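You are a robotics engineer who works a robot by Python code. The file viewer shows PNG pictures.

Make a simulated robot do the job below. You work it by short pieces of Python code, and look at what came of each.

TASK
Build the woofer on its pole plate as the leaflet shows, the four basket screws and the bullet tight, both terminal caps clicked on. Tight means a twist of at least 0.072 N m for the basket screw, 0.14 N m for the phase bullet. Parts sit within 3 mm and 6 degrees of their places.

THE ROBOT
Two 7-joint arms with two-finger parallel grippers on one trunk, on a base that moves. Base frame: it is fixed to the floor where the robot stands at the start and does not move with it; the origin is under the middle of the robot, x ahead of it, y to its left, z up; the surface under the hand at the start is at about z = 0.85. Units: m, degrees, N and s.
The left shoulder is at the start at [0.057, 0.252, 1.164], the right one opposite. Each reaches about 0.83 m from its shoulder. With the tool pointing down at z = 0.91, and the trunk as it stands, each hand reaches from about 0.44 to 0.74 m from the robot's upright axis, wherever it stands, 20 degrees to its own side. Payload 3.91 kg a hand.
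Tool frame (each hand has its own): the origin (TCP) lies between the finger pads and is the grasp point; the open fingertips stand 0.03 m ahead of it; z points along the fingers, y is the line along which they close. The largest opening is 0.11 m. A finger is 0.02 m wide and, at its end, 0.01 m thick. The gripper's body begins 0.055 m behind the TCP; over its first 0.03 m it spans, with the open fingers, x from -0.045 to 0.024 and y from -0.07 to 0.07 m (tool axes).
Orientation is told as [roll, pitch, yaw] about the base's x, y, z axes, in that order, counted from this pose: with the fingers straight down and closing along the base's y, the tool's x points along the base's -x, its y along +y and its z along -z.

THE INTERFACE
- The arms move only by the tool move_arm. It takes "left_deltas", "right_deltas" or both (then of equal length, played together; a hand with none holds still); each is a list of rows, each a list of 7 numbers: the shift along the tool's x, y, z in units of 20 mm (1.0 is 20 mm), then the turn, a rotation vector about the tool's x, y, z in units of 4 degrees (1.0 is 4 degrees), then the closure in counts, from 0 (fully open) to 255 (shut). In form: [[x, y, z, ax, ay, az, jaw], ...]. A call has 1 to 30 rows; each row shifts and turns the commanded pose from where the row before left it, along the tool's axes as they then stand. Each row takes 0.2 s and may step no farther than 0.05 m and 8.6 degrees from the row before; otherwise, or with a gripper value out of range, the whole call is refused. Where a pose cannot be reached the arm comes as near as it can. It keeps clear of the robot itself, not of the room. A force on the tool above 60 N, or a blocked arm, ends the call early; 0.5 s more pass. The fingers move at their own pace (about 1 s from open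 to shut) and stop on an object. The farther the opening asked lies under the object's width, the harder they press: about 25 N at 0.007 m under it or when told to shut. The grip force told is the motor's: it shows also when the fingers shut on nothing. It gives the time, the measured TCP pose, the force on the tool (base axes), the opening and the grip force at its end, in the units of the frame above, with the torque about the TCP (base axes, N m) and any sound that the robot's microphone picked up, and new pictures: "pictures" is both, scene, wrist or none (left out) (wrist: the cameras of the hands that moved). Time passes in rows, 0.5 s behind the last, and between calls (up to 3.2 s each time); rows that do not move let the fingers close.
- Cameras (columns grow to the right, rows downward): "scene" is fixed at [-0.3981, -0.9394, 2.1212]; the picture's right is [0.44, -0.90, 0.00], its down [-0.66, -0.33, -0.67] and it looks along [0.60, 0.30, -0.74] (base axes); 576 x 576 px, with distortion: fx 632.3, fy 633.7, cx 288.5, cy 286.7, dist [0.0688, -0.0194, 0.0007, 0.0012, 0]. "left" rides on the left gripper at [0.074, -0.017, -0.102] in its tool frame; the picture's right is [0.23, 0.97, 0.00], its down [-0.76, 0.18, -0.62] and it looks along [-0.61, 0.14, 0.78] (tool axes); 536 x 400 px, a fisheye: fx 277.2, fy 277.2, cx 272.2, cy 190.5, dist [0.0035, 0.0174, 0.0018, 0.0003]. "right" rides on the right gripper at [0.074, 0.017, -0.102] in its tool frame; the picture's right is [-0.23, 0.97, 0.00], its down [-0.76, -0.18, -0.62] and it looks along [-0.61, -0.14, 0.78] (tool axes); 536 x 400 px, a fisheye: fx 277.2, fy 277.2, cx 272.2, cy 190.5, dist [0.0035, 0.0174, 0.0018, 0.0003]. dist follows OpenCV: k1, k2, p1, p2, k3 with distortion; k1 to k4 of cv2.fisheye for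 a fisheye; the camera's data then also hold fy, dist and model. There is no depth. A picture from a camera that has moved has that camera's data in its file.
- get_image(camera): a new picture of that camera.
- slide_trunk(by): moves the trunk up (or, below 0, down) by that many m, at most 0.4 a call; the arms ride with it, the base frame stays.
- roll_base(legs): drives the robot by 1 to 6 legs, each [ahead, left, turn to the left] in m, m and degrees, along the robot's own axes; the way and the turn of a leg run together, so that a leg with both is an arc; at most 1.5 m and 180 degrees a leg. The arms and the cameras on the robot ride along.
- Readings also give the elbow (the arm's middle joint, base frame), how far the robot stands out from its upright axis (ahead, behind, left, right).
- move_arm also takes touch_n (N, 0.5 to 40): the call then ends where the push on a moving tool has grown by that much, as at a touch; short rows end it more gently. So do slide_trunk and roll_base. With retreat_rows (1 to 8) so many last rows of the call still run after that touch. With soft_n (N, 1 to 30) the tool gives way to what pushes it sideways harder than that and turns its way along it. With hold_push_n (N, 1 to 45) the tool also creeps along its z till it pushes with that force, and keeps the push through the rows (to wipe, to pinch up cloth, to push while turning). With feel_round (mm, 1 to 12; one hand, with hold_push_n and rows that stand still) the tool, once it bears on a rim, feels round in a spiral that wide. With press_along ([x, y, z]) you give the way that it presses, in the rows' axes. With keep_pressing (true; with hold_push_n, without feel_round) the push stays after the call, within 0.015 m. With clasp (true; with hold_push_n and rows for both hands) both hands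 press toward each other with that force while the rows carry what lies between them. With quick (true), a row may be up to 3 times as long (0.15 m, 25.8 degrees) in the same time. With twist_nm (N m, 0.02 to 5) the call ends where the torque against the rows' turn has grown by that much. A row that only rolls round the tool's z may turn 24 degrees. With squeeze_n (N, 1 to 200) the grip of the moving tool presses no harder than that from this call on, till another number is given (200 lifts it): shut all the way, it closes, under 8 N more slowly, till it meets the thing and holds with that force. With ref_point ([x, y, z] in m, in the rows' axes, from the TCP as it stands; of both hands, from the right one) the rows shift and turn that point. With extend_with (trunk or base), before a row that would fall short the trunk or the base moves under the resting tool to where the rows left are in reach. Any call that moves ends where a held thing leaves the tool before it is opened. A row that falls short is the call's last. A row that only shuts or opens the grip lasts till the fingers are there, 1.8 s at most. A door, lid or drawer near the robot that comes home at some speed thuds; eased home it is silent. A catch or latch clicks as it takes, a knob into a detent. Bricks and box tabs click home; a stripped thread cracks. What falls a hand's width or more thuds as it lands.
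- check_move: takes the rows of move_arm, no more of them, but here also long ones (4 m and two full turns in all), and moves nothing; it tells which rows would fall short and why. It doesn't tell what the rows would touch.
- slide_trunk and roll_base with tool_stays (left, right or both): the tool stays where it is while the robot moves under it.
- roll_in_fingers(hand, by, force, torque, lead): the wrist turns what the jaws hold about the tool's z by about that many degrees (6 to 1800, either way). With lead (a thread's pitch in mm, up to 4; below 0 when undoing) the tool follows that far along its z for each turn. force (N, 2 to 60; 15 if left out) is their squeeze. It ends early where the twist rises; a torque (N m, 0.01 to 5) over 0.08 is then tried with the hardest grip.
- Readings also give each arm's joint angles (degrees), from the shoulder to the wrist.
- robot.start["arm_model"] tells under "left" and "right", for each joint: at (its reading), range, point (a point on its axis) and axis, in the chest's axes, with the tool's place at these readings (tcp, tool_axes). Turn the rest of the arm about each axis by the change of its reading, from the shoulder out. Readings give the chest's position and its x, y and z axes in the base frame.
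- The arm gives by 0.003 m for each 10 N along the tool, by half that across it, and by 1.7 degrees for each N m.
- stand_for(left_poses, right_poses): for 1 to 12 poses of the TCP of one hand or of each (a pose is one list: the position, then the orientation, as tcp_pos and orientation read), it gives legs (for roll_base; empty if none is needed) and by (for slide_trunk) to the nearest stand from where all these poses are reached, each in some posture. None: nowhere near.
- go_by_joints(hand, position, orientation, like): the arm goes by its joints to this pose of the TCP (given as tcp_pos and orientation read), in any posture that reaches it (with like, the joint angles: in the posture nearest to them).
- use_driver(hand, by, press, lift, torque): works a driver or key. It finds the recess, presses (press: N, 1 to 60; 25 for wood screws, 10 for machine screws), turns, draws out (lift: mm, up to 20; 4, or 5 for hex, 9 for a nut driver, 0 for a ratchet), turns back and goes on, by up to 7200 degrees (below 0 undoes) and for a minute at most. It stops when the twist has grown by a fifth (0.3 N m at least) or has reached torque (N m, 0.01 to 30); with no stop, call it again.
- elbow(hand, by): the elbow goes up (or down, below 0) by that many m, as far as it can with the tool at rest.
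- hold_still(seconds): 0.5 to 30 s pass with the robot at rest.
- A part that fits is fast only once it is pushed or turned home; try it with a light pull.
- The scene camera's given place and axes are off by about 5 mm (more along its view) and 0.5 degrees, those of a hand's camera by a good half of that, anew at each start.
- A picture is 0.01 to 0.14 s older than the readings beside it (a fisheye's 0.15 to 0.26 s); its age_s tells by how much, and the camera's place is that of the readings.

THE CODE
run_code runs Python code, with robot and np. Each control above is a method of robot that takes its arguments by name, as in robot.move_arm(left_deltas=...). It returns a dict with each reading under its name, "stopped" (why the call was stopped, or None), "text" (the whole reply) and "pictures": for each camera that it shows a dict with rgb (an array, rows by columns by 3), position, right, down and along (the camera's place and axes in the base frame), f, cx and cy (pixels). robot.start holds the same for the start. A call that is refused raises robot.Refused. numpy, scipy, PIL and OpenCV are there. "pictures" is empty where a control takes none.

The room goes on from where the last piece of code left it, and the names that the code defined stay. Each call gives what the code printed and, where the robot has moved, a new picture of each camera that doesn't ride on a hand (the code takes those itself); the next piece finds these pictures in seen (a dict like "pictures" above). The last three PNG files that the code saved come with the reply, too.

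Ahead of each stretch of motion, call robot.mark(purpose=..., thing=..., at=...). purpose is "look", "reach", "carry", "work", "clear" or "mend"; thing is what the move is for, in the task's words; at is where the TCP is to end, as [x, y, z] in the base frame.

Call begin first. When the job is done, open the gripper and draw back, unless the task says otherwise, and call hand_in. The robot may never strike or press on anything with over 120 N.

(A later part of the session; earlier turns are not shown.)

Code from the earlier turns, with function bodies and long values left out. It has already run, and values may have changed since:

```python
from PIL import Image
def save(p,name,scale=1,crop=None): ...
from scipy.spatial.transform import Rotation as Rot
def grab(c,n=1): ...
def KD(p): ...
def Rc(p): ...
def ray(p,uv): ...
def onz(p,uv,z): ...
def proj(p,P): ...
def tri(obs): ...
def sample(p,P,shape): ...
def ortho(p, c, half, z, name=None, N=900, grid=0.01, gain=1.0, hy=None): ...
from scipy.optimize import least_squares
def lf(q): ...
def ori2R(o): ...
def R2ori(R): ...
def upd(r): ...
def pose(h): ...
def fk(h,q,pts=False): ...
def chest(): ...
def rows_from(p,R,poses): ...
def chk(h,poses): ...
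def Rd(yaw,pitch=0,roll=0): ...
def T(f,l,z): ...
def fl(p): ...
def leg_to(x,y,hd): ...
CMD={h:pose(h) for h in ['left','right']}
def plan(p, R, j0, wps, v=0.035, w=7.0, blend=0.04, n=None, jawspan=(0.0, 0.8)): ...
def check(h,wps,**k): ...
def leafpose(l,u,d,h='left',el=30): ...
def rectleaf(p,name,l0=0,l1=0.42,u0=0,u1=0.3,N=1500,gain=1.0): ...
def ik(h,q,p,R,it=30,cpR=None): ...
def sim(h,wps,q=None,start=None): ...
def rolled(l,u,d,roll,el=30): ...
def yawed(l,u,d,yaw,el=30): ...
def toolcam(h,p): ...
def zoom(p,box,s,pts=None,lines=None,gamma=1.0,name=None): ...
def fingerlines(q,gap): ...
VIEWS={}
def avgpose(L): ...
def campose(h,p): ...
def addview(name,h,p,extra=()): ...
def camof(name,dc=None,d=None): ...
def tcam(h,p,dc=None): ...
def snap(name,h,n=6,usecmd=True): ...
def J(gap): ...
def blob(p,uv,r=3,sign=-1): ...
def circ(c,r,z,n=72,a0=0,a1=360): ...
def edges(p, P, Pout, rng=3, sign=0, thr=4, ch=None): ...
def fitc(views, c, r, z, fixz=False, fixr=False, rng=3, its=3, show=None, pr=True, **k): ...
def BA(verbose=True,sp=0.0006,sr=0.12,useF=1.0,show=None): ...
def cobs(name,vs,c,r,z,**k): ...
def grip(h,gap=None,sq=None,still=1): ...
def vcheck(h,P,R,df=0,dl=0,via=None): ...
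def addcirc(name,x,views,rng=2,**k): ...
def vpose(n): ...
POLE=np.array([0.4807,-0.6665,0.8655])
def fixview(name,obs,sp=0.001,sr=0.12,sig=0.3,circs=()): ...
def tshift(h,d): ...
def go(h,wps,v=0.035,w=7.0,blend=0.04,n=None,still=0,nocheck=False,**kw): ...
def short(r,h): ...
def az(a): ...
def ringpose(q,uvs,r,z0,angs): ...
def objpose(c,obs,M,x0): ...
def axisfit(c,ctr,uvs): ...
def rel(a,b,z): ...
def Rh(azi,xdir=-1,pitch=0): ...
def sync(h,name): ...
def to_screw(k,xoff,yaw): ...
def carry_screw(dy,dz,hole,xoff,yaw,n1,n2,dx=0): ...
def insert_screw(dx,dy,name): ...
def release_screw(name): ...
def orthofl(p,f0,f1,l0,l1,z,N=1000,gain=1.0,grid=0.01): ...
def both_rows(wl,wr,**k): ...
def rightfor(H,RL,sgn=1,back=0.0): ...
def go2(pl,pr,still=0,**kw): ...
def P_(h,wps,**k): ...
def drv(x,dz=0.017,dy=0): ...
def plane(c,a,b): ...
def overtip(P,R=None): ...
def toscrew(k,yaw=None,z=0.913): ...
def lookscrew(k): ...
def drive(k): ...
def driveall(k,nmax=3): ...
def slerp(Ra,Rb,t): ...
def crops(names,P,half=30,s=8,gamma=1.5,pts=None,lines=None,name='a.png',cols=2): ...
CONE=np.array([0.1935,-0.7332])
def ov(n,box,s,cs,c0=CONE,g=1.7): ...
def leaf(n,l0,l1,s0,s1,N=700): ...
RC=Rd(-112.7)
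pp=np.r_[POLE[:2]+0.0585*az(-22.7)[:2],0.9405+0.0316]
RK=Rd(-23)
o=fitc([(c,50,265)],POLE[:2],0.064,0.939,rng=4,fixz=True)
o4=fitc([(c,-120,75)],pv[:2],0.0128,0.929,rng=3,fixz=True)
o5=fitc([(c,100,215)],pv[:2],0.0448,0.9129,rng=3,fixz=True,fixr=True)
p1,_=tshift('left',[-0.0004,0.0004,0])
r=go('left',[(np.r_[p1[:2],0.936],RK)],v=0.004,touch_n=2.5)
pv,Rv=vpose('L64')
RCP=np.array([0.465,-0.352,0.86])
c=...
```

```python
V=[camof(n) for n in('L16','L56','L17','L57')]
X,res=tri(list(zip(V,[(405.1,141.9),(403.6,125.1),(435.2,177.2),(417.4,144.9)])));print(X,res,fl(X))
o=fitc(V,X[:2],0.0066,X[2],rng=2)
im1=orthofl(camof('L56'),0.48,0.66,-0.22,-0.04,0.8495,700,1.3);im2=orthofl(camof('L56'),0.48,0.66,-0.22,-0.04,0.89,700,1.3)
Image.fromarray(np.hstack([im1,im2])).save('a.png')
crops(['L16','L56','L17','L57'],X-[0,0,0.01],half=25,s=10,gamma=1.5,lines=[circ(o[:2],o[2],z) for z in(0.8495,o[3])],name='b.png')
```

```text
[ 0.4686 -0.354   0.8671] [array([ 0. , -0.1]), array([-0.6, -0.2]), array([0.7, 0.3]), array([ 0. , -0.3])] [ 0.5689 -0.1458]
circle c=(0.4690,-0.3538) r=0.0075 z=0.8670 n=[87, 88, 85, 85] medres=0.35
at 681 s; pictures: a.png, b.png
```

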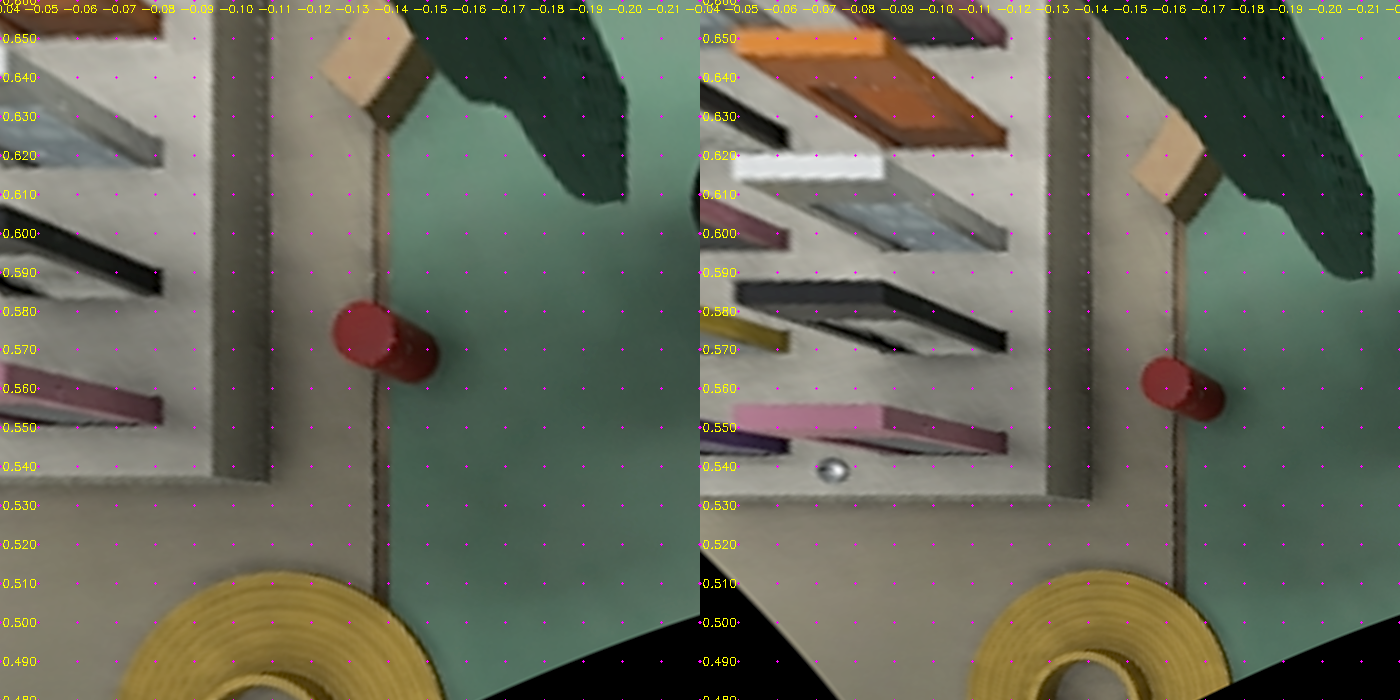

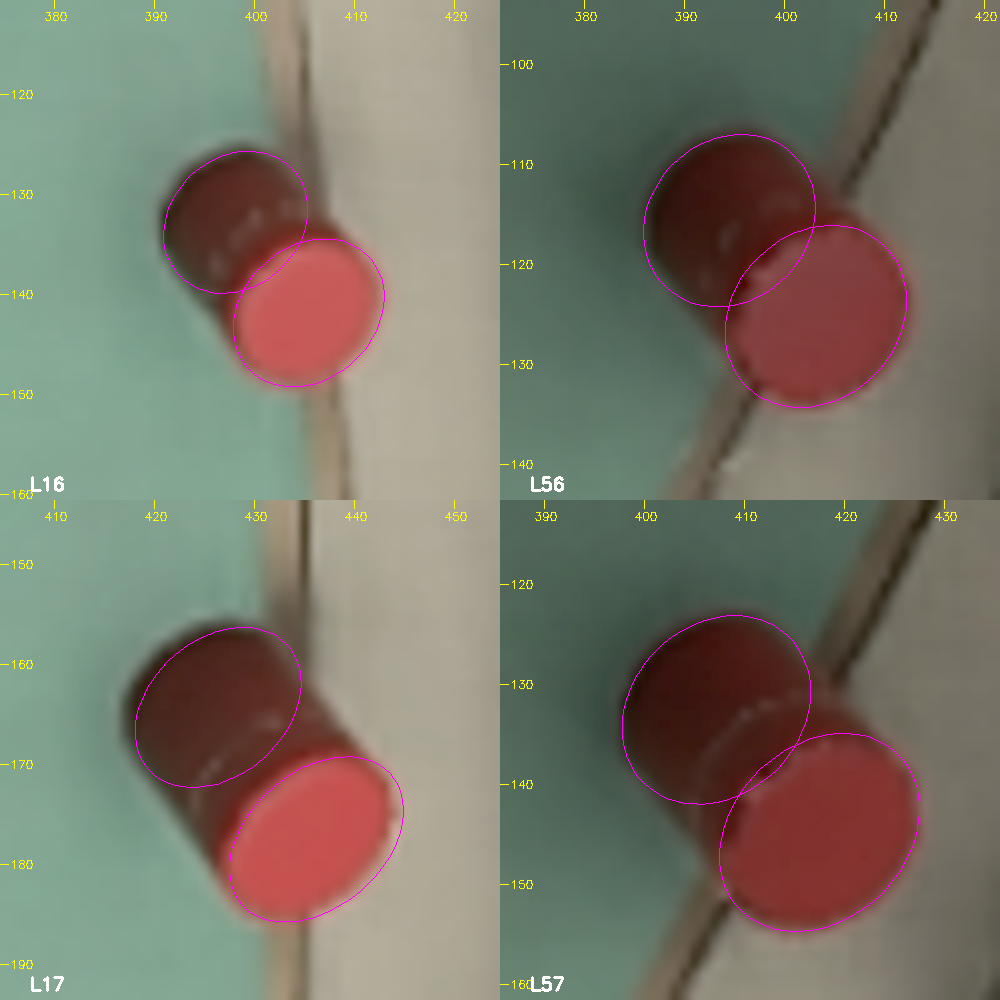

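```python
p,R=CMD['left']
RCAP=np.array([0.4689,-0.3539])
prc=np.r_[RCAP,0.857+0.0316]
wl=[(p+[0,0,0.06],RK),(np.r_[POLE[:2]+0.13*az(93)[:2],1.008],RK,J(0.027)),(np.r_[RCAP+0.02*az(-90)[:2],0.965],RK),(prc+[0,0,0.025],RK)]
check('left',wl+[(prc,RK)])
robot.mark(purpose='clear',thing='spider',at=[float(x) for x in p+[0,0,0.06]])
r=go('left',[(p-[0,0,0.0012],R)],n=1)
r=grip('left',gap=0.044,still=1)
robot.mark(purpose='reach',thing='red terminal cap',at=[float(x) for x in prc])
r=go('left',wl,blend=0.03,still=2)
snap('L65','left');snap('sc65','scene');snap('R65','right');c=camof('L65')
zoom(c,(200,70,350,220),6,gamma=1.2,lines=[proj(c,circ(RCAP,0.0076,0.867))],name='a.png')
zoom(camof('sc65'),(305,305,385,375),12,gamma=1.4,name='b.png')
c=camof('R65');pv,Rv=vpose('R65');print(pv,CMD['right'][0])
for r_,z_ in((0.0544,0.8737),(0.0682,0.8733),(0.0147,0.8559)):
    v=[(c,0,250)] if r_>0.02 else [c]
    o=fitc(v,CONE,r_,z_,fixr=True,rng=3);o=fitc(v,CONE,r_,z_,fixz=True,rng=3);print('   ',Rv.T@(np.r_[o[:2],o[3]]-pv))
```

```text
left 15 every row is in reach
t=681.7 left pos=[0.4802, -0.6656, 0.943] ori=[0.0, 0.1, -23.0] F=[-0.2, -0.7, 2.4] T=[0.01, -0.02, -0.01] gap=0.0336 grip=14.0 q=[109.6, 4.6, -87.1, 67.7, -95.4, 90.5, -117.1]  
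   err mm [-2.6 -0.   1.2] deg [0.04 0.09 0.  ]
t=682.5 left pos=[0.4801, -0.6658, 0.9428] ori=[0.0, 0.1, -23.0] F=[0.6, -0.4, 2.9] T=[0.03, -0.02, 0.03] gap=0.0434 grip=0.4 q=[109.6, 4.6, -87.1, 67.7, -95.4, 90.5, -117.0] ['left_mean force: [0.32, -0.1, 2.49]'] 
t=685.8 left pos=[0.468, -0.354, 0.9135] ori=[-0.1, 0.3, -23.0] F=[-0.3, 0.3, -0.6] T=[-0.02, 0.02, 0.01] gap=0.0271 grip=0.1 q=[102.6, 59.6, -86.1, 120.6, -98.2, 87.7, -119.1] ['left_mean force: [0.25, 0.15, -0.42]'] 
   err mm [-0.9 -0.1 -0.1] deg [0.03 0.32 0.  ]
[ 0.2472 -0.7566  0.9449] [ 0.2475 -0.7558  0.9453]
circle c=(0.1941,-0.7326) r=0.0544 z=0.8738 n=[58] medres=0.05
circle c=(0.1941,-0.7326) r=0.0544 z=0.8737 n=[58] medres=0.05
    [ 0.0017 -0.0581  0.0713]
circle c=(0.1946,-0.7326) r=0.0682 z=0.8738 n=[57] medres=0.11
circle c=(0.1944,-0.7327) r=0.0684 z=0.8733 n=[57] medres=0.11
    [ 0.0017 -0.0578  0.0717]
circle c=(0.1942,-0.7327) r=0.0147 z=0.8559 n=[88] medres=0.09
circle c=(0.1942,-0.7327) r=0.0147 z=0.8559 n=[88] medres=0.09
    [ 0.0016 -0.0579  0.0891]
at 686 s; pictures: scene, a.png, b.png
```

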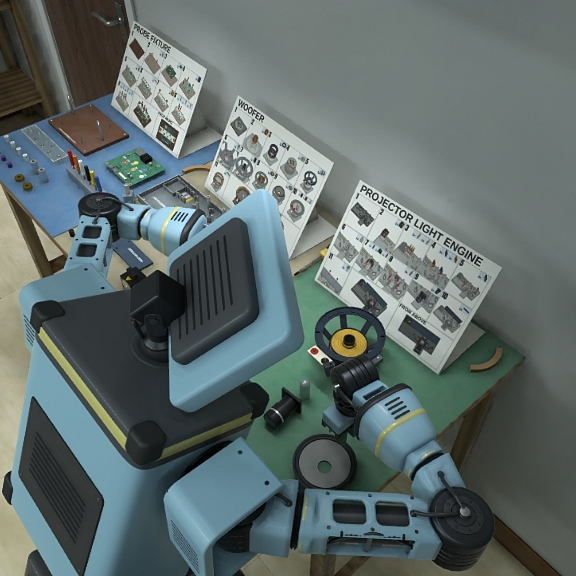

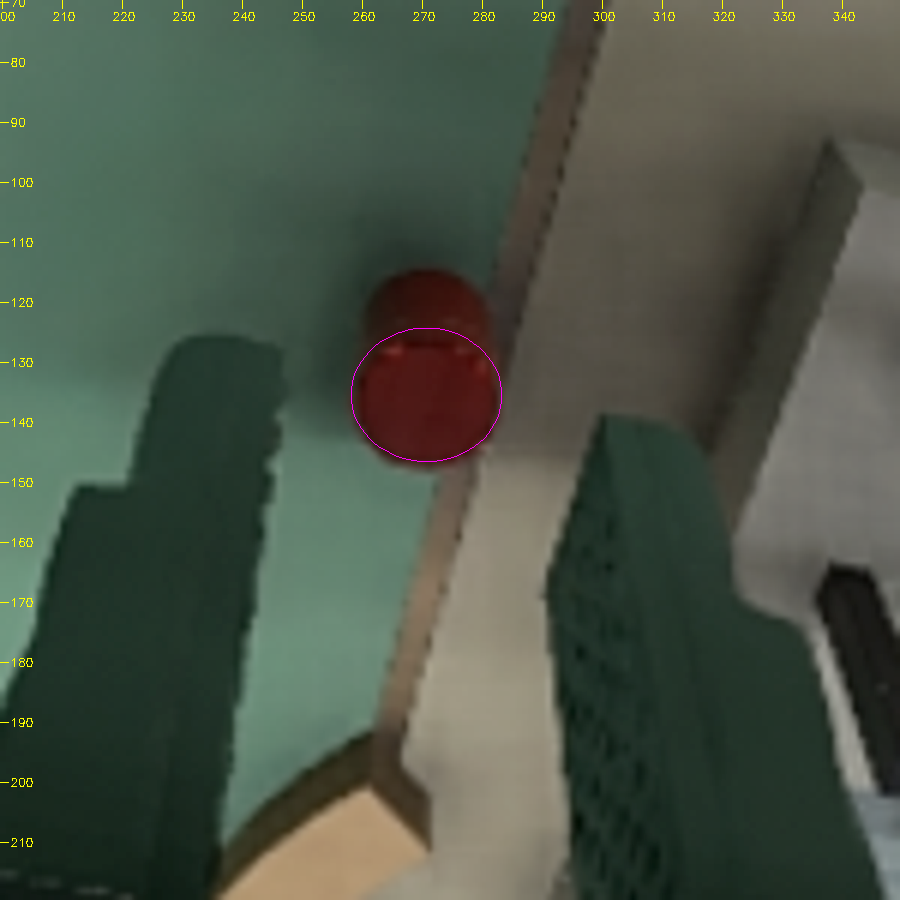

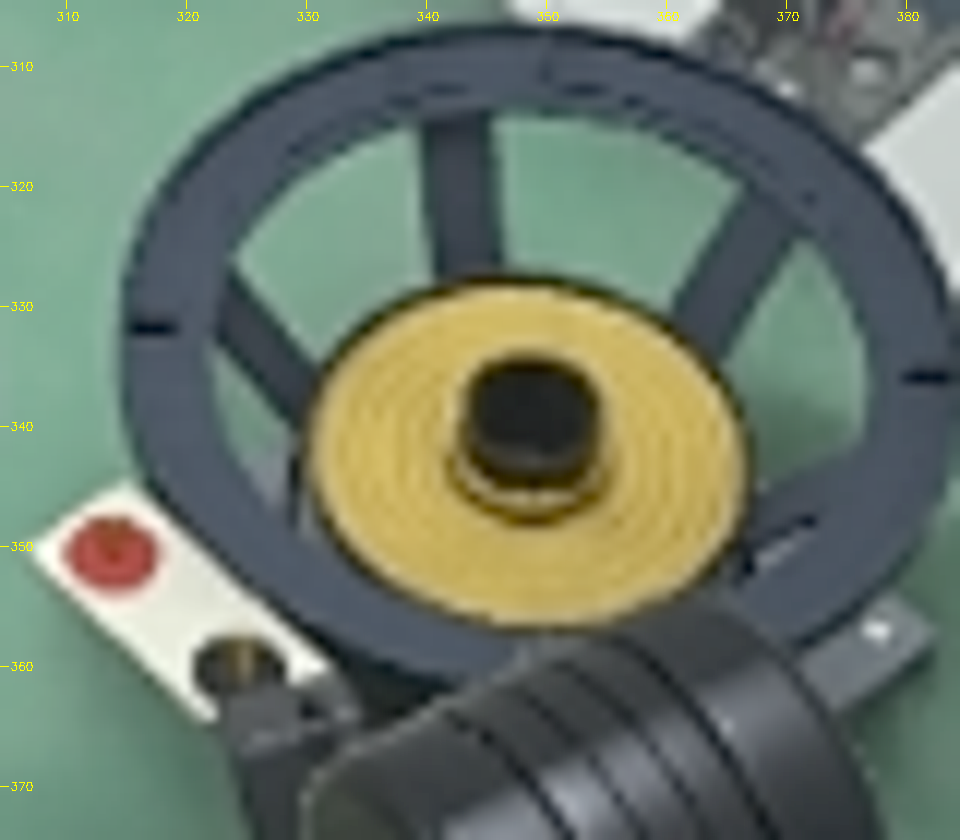

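```python
pcg,_=tshift('right',[0.0017,0.0002,0.0402])
robot.mark(purpose='reach',thing='cone',at=[float(x) for x in pcg])
r=go('right',[(pcg+[0,0,0.012],RC,J(0.0145)),(pcg,RC)],v=0.008,still=2)
def conefit(n,show=True,hand='right'):
    c=camof(n);pv,Rv=vpose(n)
    if show: zoom(c,(60,40,330,240),4,gamma=1.5,name='a.png')
    return c,pv,Rv
snap('R66','right');c,pv,Rv=conefit('R66')
zoom(c,(230,100,320,180),11,gamma=1.8,name='b.png')
for r_,z_ in((0.0544,0.8737),(0.0682,0.8733),(0.0147,0.8559)):
    v=[(c,10,240)] if r_>0.02 else [c]
    o=fitc(v,CONE,r_,z_,fixr=True,rng=3);print('   ',Rv.T@(np.r_[o[:2],o[3]]-pv))
```

```text
t=687.7 right pos=[0.2472, -0.7554, 0.9033] ori=[-0.2, -0.1, -112.5] F=[0.0, 1.0, -0.2] T=[-0.01, 0.01, -0.01] gap=0.0149 grip=0.0 q=[106.1, 48.6, -93.4, 128.5, -100.3, 86.0, -9.8] ['right_mean force: [-0.17, 0.21, 0.22]'] 
   err mm [-1.1 -1.1 -1.8] deg [-0.02  0.22  0.2 ]
circle c=(0.1943,-0.7326) r=0.0544 z=0.8738 n=[57] medres=0.05
    [ 0.0005 -0.0581  0.0308]
circle c=(0.1951,-0.7326) r=0.0682 z=0.8741 n=[55] medres=0.20
    [ 0.0008 -0.0573  0.0305]
circle c=(0.1945,-0.7326) r=0.0147 z=0.8561 n=[88] medres=0.08
    [ 0.0005 -0.0579  0.0484]
(q, uvs, r, z0, angs)
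(c, obs, M, x0)
at 688 s; pictures: scene, a.png, b.png
```

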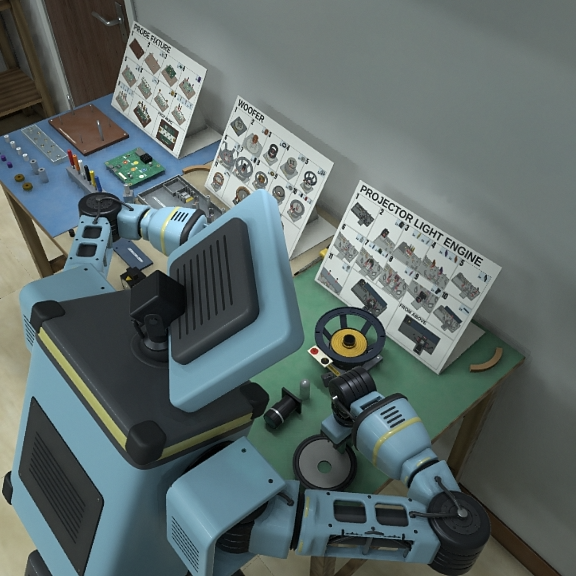

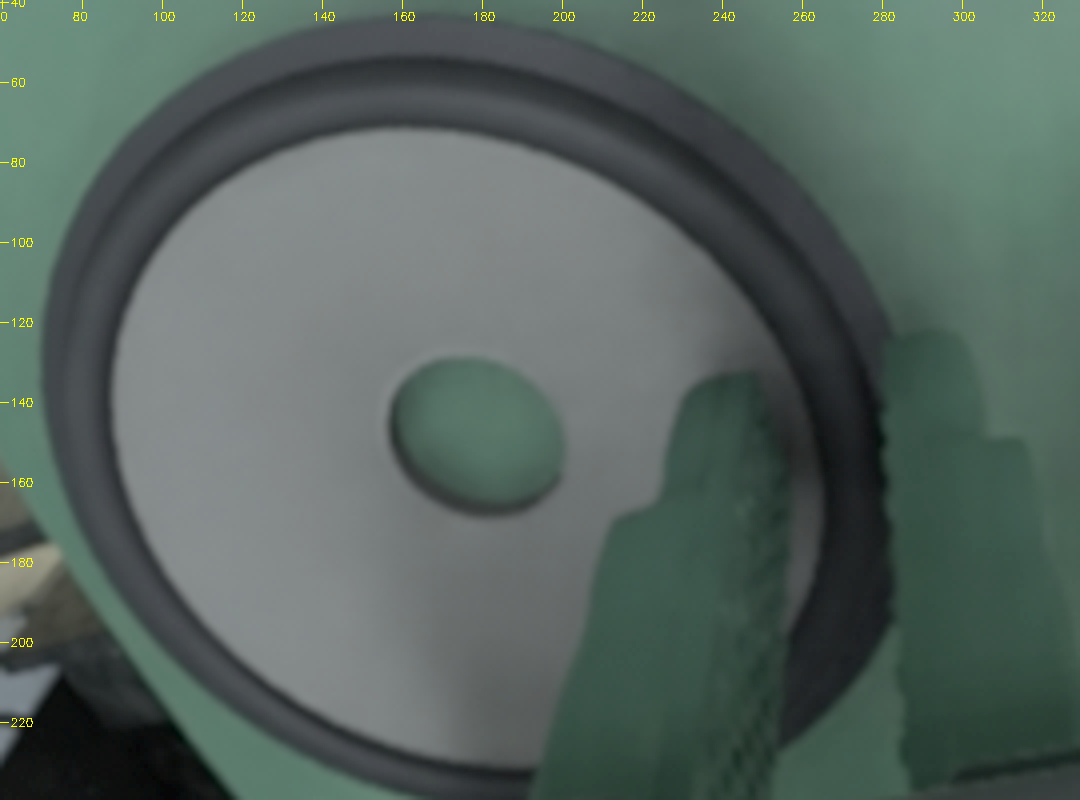

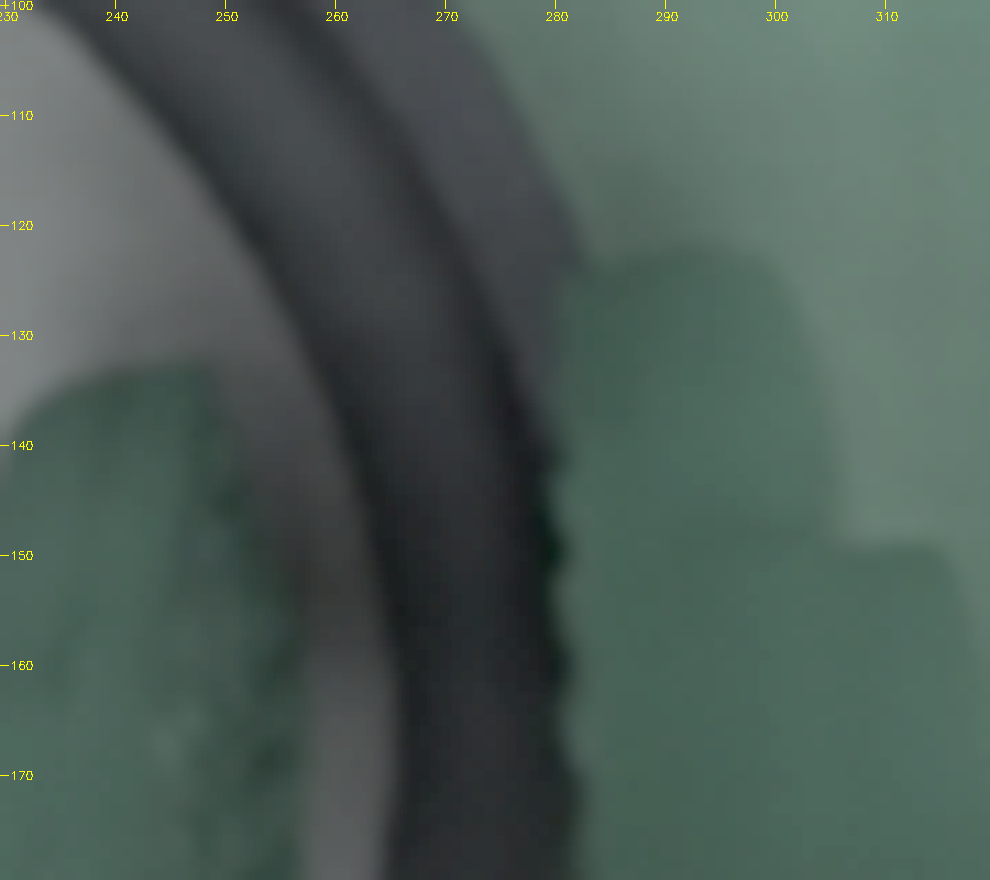

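```python
from scipy.ndimage import map_coordinates,gaussian_filter
def ring3(x,r,dz,angs):
    R=Rot.from_rotvec([x[3],x[4],0]).as_matrix()
    a=np.radians(angs);return x[:3]+np.c_[r*np.cos(a),r*np.sin(a),np.full(len(a),dz)]@R.T
def tiltfit(c,x0,rings,rng=4,its=5,thr=6,show=None,box=None,s=4):
    # rings: (r,dz,a0,a1,sign) sign=+1: brighter outward
    g=gaussian_filter(c['rgb'].astype(float).mean(2),0.6);x=np.array(x0,float)
    for it in range(its):
        obs=[]
        for r,dz,a0,a1,sg in rings:
            an=np.arange(a0,a1,3.0);U=proj(c,ring3(x,r,dz,an));U2=proj(c,ring3(x,r,dz,an+1));Uo=proj(c,ring3(x,r+0.001,dz,an))
            t=U2-U;t/=np.linalg.norm(t,axis=1,keepdims=True);nn=np.c_[t[:,1],-t[:,0]];nn*=np.sign(((Uo-U)*nn).sum(1))[:,None]
            k=np.arange(-max(rng-it,2),max(rng-it,2)+.01,0.1);P=U[:,None]+k[None,:,None]*nn[:,None]
            f=lambda Q:map_coordinates(g,[Q[...,1],Q[...,0]],order=1,mode='nearest')
            d=sg*(f(P+0.7*nn[:,None])-f(P-0.7*nn[:,None]));i=d.argmax(1)
            ok=(d.max(1)>thr)&(i>0)&(i<len(k)-1)&(U[:,0]>3)&(U[:,1]>3)&(U[:,0]<g.shape[1]-3)
            obs.append((r,dz,an[ok],(U+k[i][:,None]*nn)[ok],nn[ok]))
        fr=lambda x:np.concatenate([((proj(c,ring3(x,r,dz,an))-E)*nn).sum(1) for r,dz,an,E,nn in obs if len(an)])
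        o=least_squares(fr,x,x_scale=[.001]*3+[.02]*2,loss='soft_l1',f_scale=0.25);x=o.x
    print('c',np.round(x[:3],4),'tilt deg',np.round(np.degrees(x[3:]),2),'n',[len(b[2]) for b in obs],'medres %.2f'%np.median(abs(o.fun)))
    if show: zoom(c,box,s,gamma=1.5,lines=[proj(c,ring3(x,r,dz,np.arange(0,361,3))) for r,dz,*_ in rings],name=show)
    return x
CR=[(0.0544,0,10,245,-1),(0.0147,-0.0178,100,290,1)]
x0=tiltfit(camof('R66'),[0.1943,-0.7326,0.8738,0,0],CR)
p,R=CMD['right']
r=go('right',[(p-[0,0,0.0006],R)],n=1)
r=grip('right',sq=15,still=2)
snap('R67','right')
x1=tiltfit(camof('R67'),x0,CR,rng=6,show='a.png',box=(60,30,330,240))
zoom(camof('R67'),(230,100,320,180),11,gamma=1.8,name='b.png');
```

```text
c [ 0.1945 -0.7326  0.8741] tilt deg [ 0.1  -0.22] n [77, 64] medres 0.10
t=688.0 right pos=[0.2472, -0.7554, 0.9034] ori=[-0.2, -0.1, -112.5] F=[0.2, -0.1, 0.0] T=[-0.02, 0.0, 0.03] gap=0.0149 grip=0.0 q=[106.1, 48.6, -93.3, 128.5, -100.3, 86.0, -9.8]  
   err mm [-1.1 -1.1 -1.1] deg [-0.02  0.22  0.2 ]
t=689.2 right pos=[0.2472, -0.7554, 0.9036] ori=[-0.2, 0.0, -112.5] F=[0.1, -0.5, -0.6] T=[-0.03, 0.0, 0.01] gap=0.0088 grip=14.9 q=[106.1, 48.6, -93.3, 128.5, -100.3, 86.0, -9.8] ['right_mean force: [-0.2, -0.1, 0.15]'] 
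c [ 0.1938 -0.7328  0.8737] tilt deg [ 0.35 -0.15] n [79, 64] medres 0.10
at 689 s; pictures: scene, a.png, b.png
```

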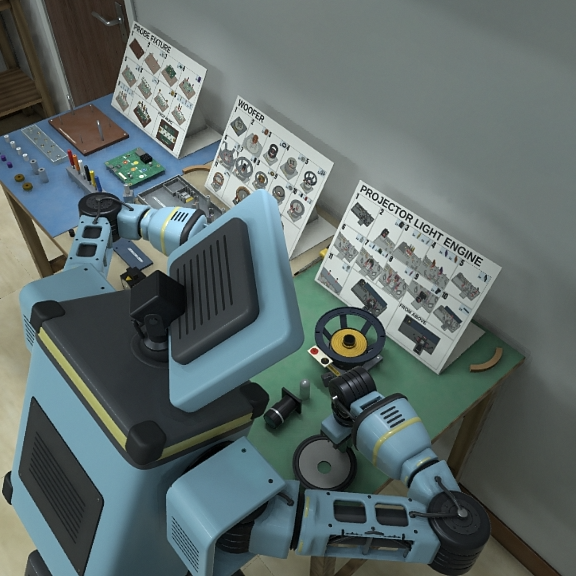

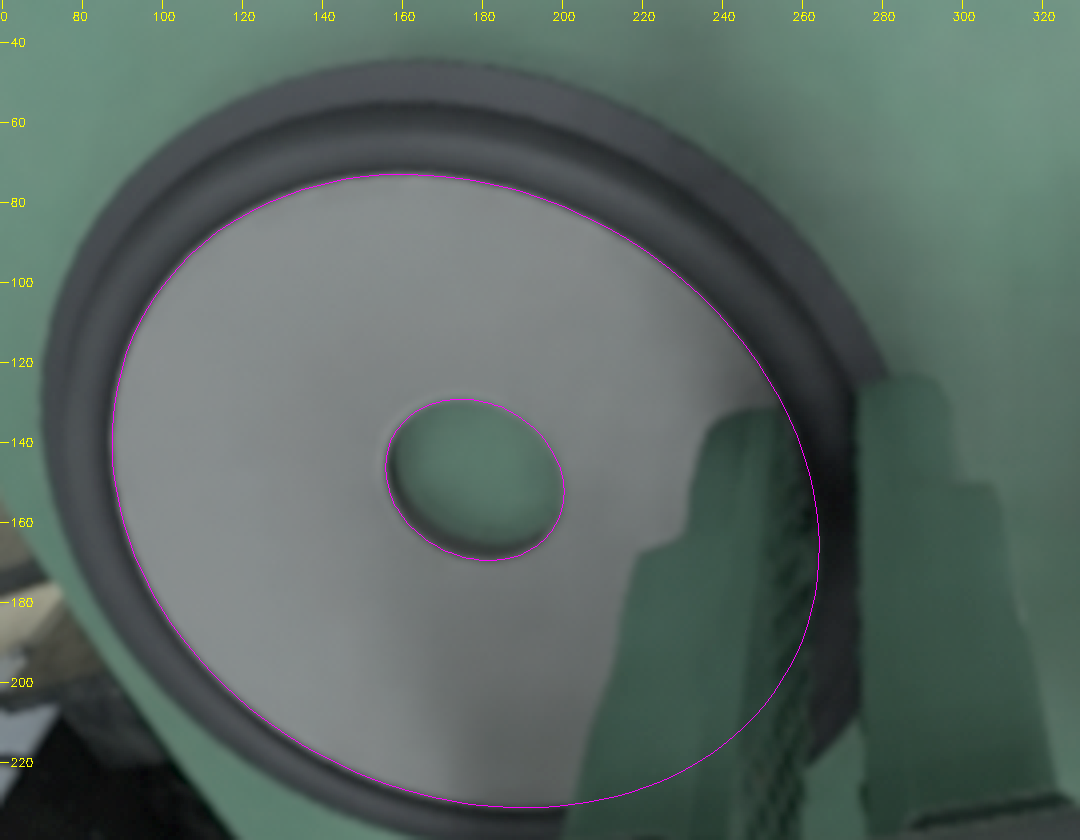

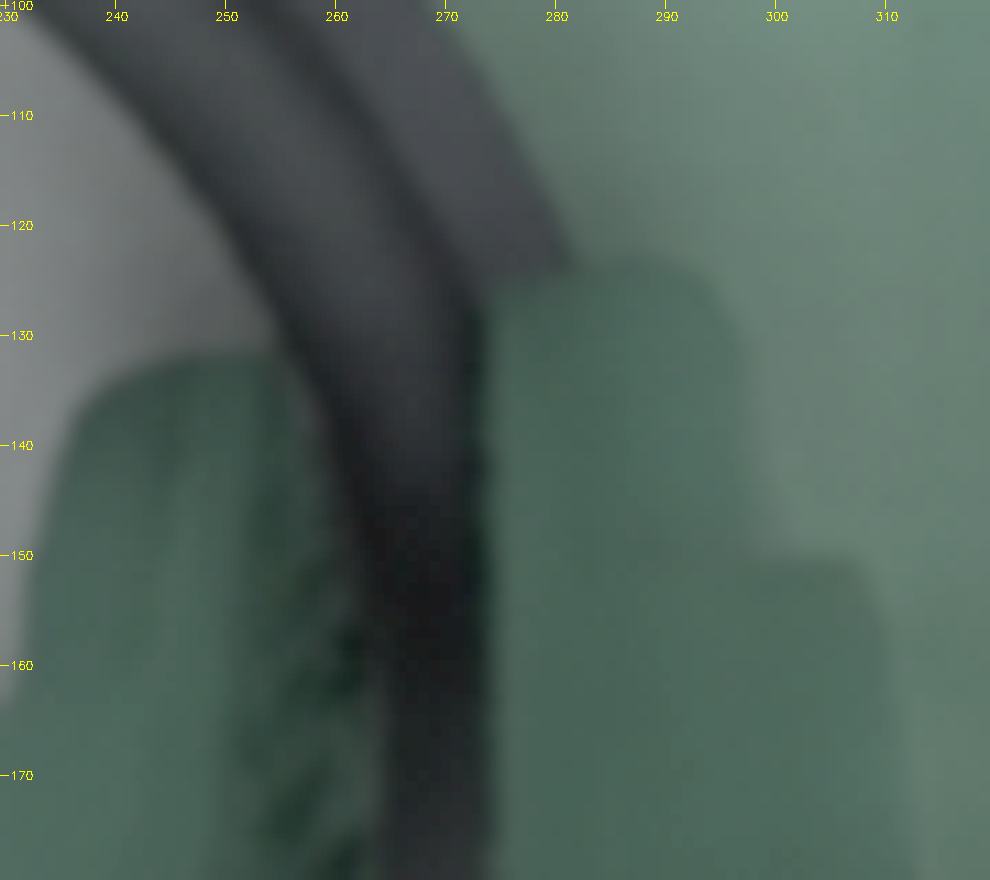

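```python
p,R=CMD['right'];pv,Rv=vpose('R67');cone_t=Rv.T@(x1[:3]-pv);print(cone_t)
robot.mark(purpose='carry',thing='cone',at=[float(x) for x in pp])
r=go('right',[(p+[0,0,0.02],R)],v=0.01,still=2)
snap('R68','right');pv,Rv=vpose('R68')
x2=tiltfit(camof('R68'),np.r_[pv+Rv@cone_t,0,0],CR,rng=7,its=7,show='a.png',box=(60,30,330,240));print(Rv.T@(x2[:3]-pv))
```

```text
[ 0.     -0.0585  0.0308]
t=690.5 right pos=[0.2471, -0.755, 0.9225] ori=[-0.2, 0.0, -112.5] F=[0.1, 0.1, -0.2] T=[-0.02, 0.02, 0.01] gap=0.0088 grip=14.9 q=[107.9, 48.8, -91.6, 129.3, -97.5, 87.7, -9.6] ['right_mean force: [0.05, 0.44, 0.04]'] 
   err mm [-1.2 -0.7 -2. ] deg [0.08 0.18 0.2 ]
c [ 0.1933 -0.7327  0.8928] tilt deg [ 0.25 -0.09] n [79, 64] medres 0.10
[-0.     -0.0586  0.0309]
at 691 s; pictures: scene, a.png
```

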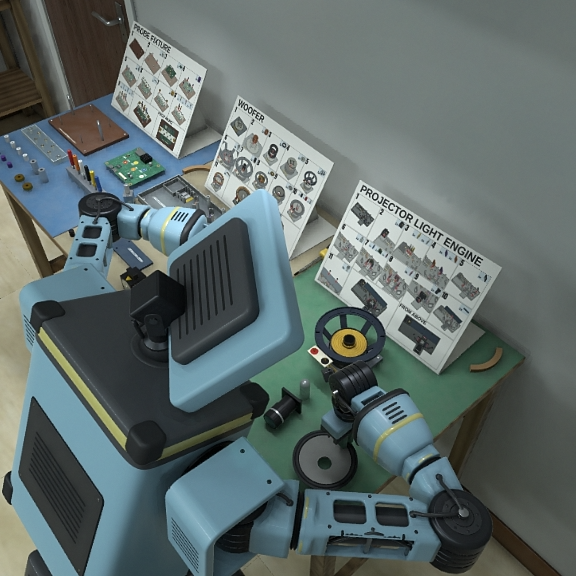

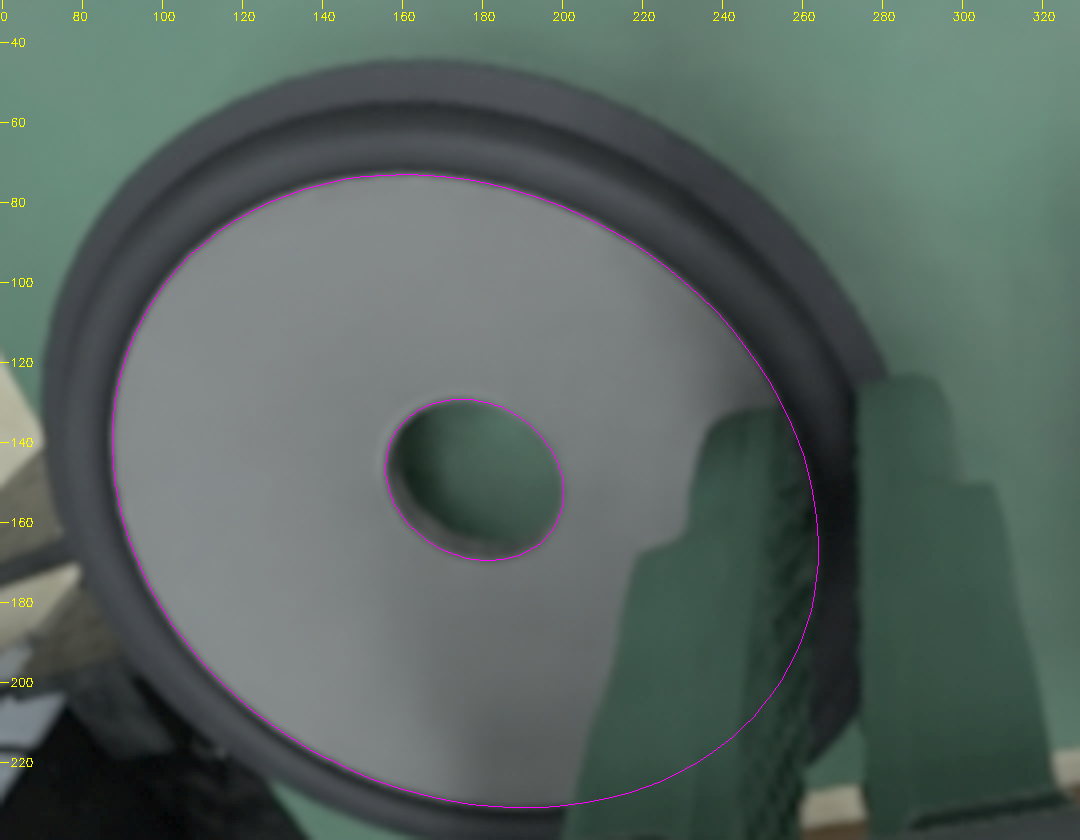

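```python
cone_t=np.array([0,-0.0586,0.0309])
PB=np.array([0.4812,-0.6657])
pp=np.r_[PB,0.9405]-RC@cone_t
hov=np.r_[pp[:2],0.9925]
wr=[(np.array([0.262,-0.752,0.985]),RC),(np.array([0.34,-0.733,1.035]),RC),(np.r_[pp[:2]-0.005*az(13)[:2],1.03],RC),(hov,RC)]
for q,Rq,_ in P_('right',wr,v=0.03,blend=0.03):
    cc=q+Rq@cone_t;print(round(np.linalg.norm(cc[:2]-POLE[:2]),3),round(cc[2]-0.0242,3),end=' | ')
r=go('right',wr,v=0.03,blend=0.03,still=2)
snap('R69','right');snap('sc69','scene');snap('L69','left');pv,Rv=vpose('R69')
x3=tiltfit(camof('R69'),np.r_[pv+Rv@cone_t,0,0],CR[:1],rng=7,its=7);print(Rv.T@(x3[:3]-pv))
zoom(camof('R69'),(30,10,330,240),4,gamma=1.6,name='a.png')
zoom(camof('sc69'),(305,295,390,375),12,gamma=1.4,name='b.png');
```

```text
0.292 0.878 | 0.286 0.905 | 0.274 0.929 | 0.253 0.947 | 0.229 0.962 | 0.204 0.974 | 0.176 0.979 | 0.147 0.979 | 0.118 0.978 | 0.09 0.977 | 0.061 0.976 | 0.032 0.976 | 0.008 0.969 | 0.001 0.946 | 0.0 0.937 | t=694.0 right pos=[0.5343, -0.6883, 0.9905] ori=[-0.2, -0.1, -112.5] F=[-0.9, 0.8, 0.2] T=[0.03, -0.05, -0.02] gap=0.0088 grip=15.2 q=[115.9, 0.0, -88.5, 48.4, -89.9, 92.3, -41.9] ['right_mean force: [0.12, 0.37, -0.43]'] 
   err mm [-1.  0. -2.] deg [-0.02  0.22  0.2 ]
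c [ 0.4804 -0.6662  0.9605] tilt deg [0.11 0.03] n [79] medres 0.11
[-0.     -0.0588  0.031 ]
at 694 s; pictures: scene, a.png, b.png
```

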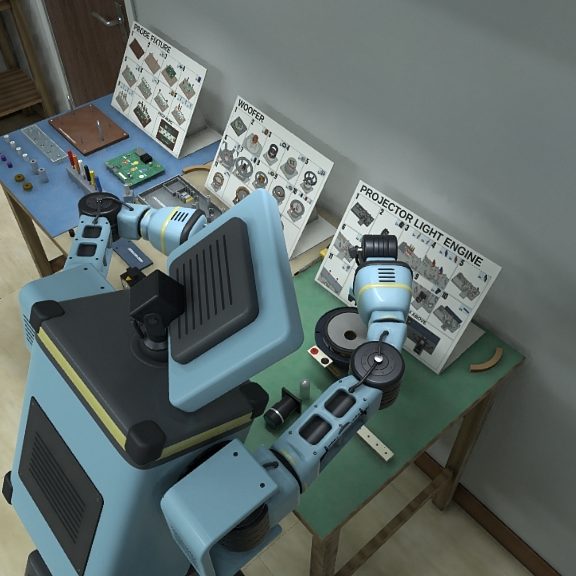

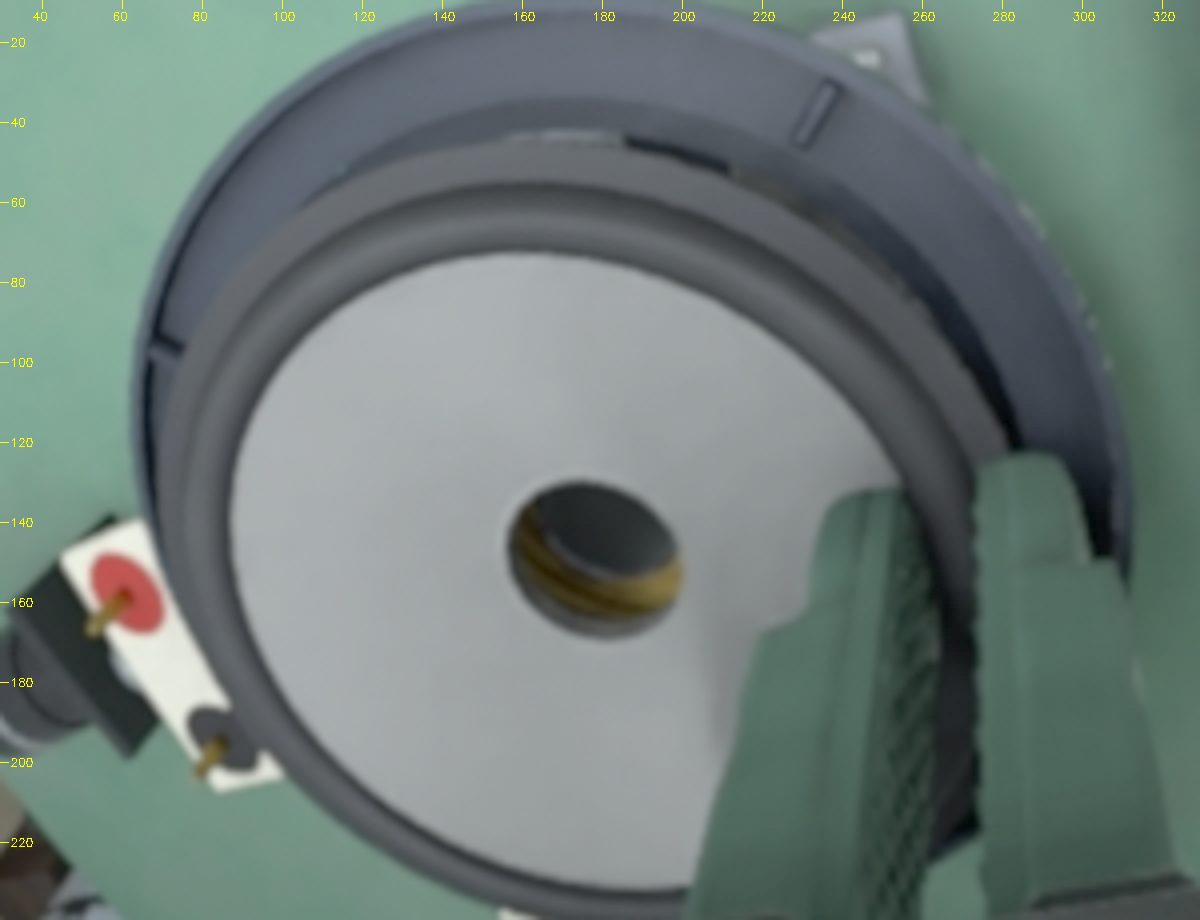

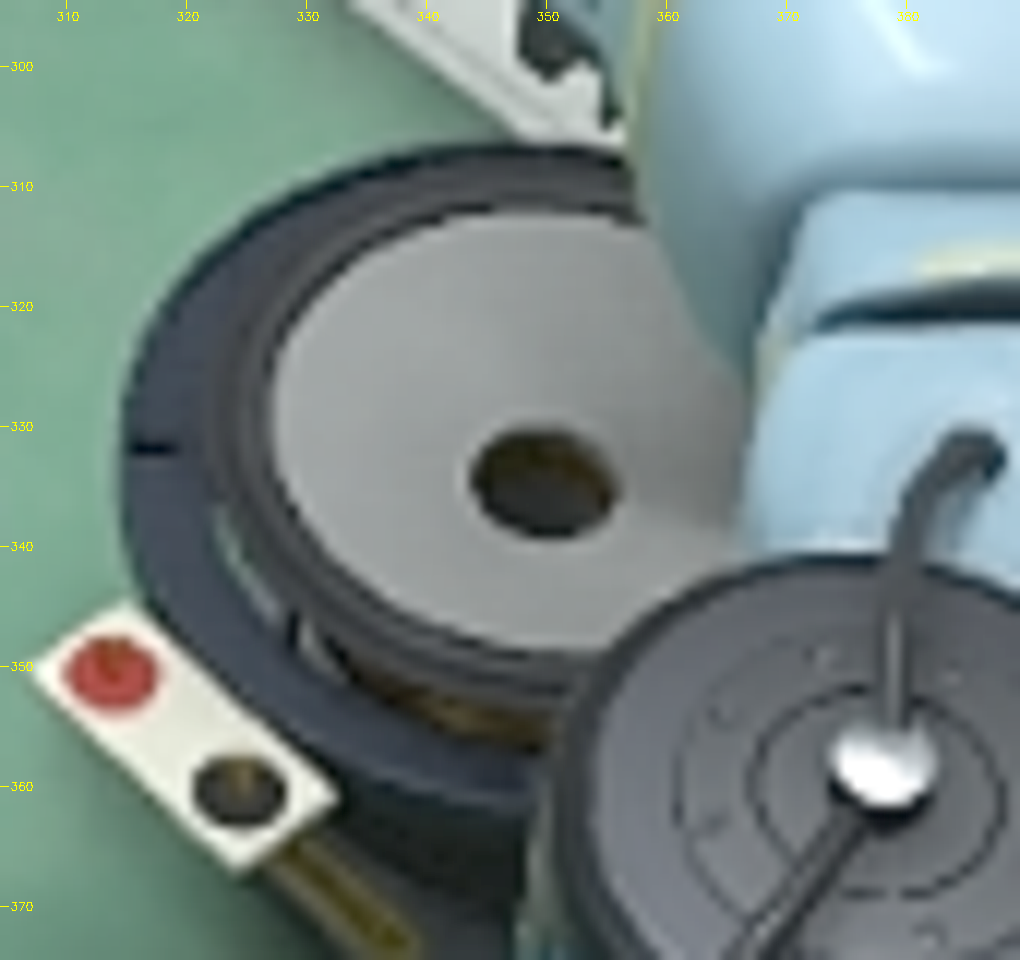

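```python
c=camof('R69');cS=camof('sc69');cS0=camof('sc65')
print('cone in R69',x3[:3])
o=fitc([(c,170,300)],POLE[:2],0.014,0.929,fixz=True,fixr=True,rng=2,sign=1) 
o=fitc([(c,20,110)],POLE[:2],0.069,0.940,fixz=True,fixr=True,rng=2)
o=fitc([(c,-20,140)],POLE[:2],0.083,0.946,fixz=True,rng=3)
print('scene cone');os_=fitc([(cS,40,260)],POLE[:2],0.0544,x3[2],fixz=True,rng=2);fitc([cS],POLE[:2],0.0147,x3[2]-0.0178,fixz=True,rng=1.5)
print('scene before');fitc([(cS0,-60,160)],POLE[:2],0.064,0.9395,fixz=True,rng=2);fitc([(cS0,-60,170)],POLE[:2],0.0424,0.9095,fixz=True,rng=2);fitc([(cS0,-60,120)],POLE[:2],0.014,0.929,fixz=True,rng=1.5)
zoom(c,(145,115,215,180),14,gamma=1.8,lines=[proj(c,circ(x3[:2],0.014,0.929)),proj(c,circ(x3[:2],0.0128,0.929))],name='a.png')
zoom(c,(30,0,330,240),4,gamma=1.6,lines=[proj(c,circ(x3[:2],r_,z_)) for r_,z_ in((0.069,0.9405),(0.083,0.946),(0.064,0.939))],name='b.png');
```

```text
cone in R69 [ 0.4804 -0.6662  0.9605]
Traceback (most recent call last):
  File "code152", line 3, in <module>
    o=fitc([(c,170,300)],POLE[:2],0.014,0.929,fixz=True,fixr=True,rng=2,sign=1)
ValueError: need at least one array to concatenate
at 694 s; pictures: none, as the robot has not moved
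```

```python
def tryfit(*a,**k):
    try: return fitc(*a,**k)
    except Exception as e: print('fail',e)
o=tryfit([(c,160,290)],POLE[:2],0.014,0.929,fixz=True,fixr=True,rng=2) 
o=tryfit([(c,20,110)],POLE[:2],0.069,0.940,fixz=True,fixr=True,rng=2)
o=tryfit([(c,-20,140)],POLE[:2],0.083,0.946,fixz=True,rng=3)
print('scene cone');os_=tryfit([(cS,40,260)],POLE[:2],0.0544,x3[2],fixz=True,rng=2);tryfit([cS],POLE[:2],0.0147,x3[2]-0.0178,fixz=True,rng=1.5)
print('scene before');tryfit([(cS0,-60,160)],POLE[:2],0.064,0.9395,fixz=True,rng=2);tryfit([(cS0,-60,170)],POLE[:2],0.0424,0.9095,fixz=True,rng=2);tryfit([(cS0,-60,120)],POLE[:2],0.014,0.929,fixz=True,rng=1.5)
zoom(c,(145,115,215,180),14,gamma=1.8,lines=[proj(c,circ(x3[:2],0.014,0.929)),proj(c,circ(x3[:2],0.0128,0.929))],name='a.png')
zoom(c,(30,0,330,240),4,gamma=1.6,lines=[proj(c,circ(x3[:2],r_,z_)) for r_,z_ in((0.069,0.9405),(0.083,0.946),(0.064,0.939))],name='b.png');
```

```text
circle c=(0.4815,-0.6637) r=0.0140 z=0.9290 n=[28] medres=0.28
circle c=(0.4806,-0.6636) r=0.0690 z=0.9400 n=[15] medres=0.13
circle c=(0.4825,-0.6629) r=0.0817 z=0.9460 n=[32] medres=0.27
scene cone
circle c=(0.4796,-0.6672) r=0.0532 z=0.9605 n=[50] medres=0.08
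circle c=(0.4795,-0.6680) r=0.0141 z=0.9427 n=[88] medres=0.09
scene before
circle c=(0.4814,-0.6661) r=0.0635 z=0.9395 n=[51] medres=0.17
circle c=(0.4816,-0.6662) r=0.0419 z=0.9095 n=[57] medres=0.11
circle c=(0.4786,-0.6672) r=0.0138 z=0.9290 n=[45] medres=0.04
at 694 s; pictures: a.png, b.png
```

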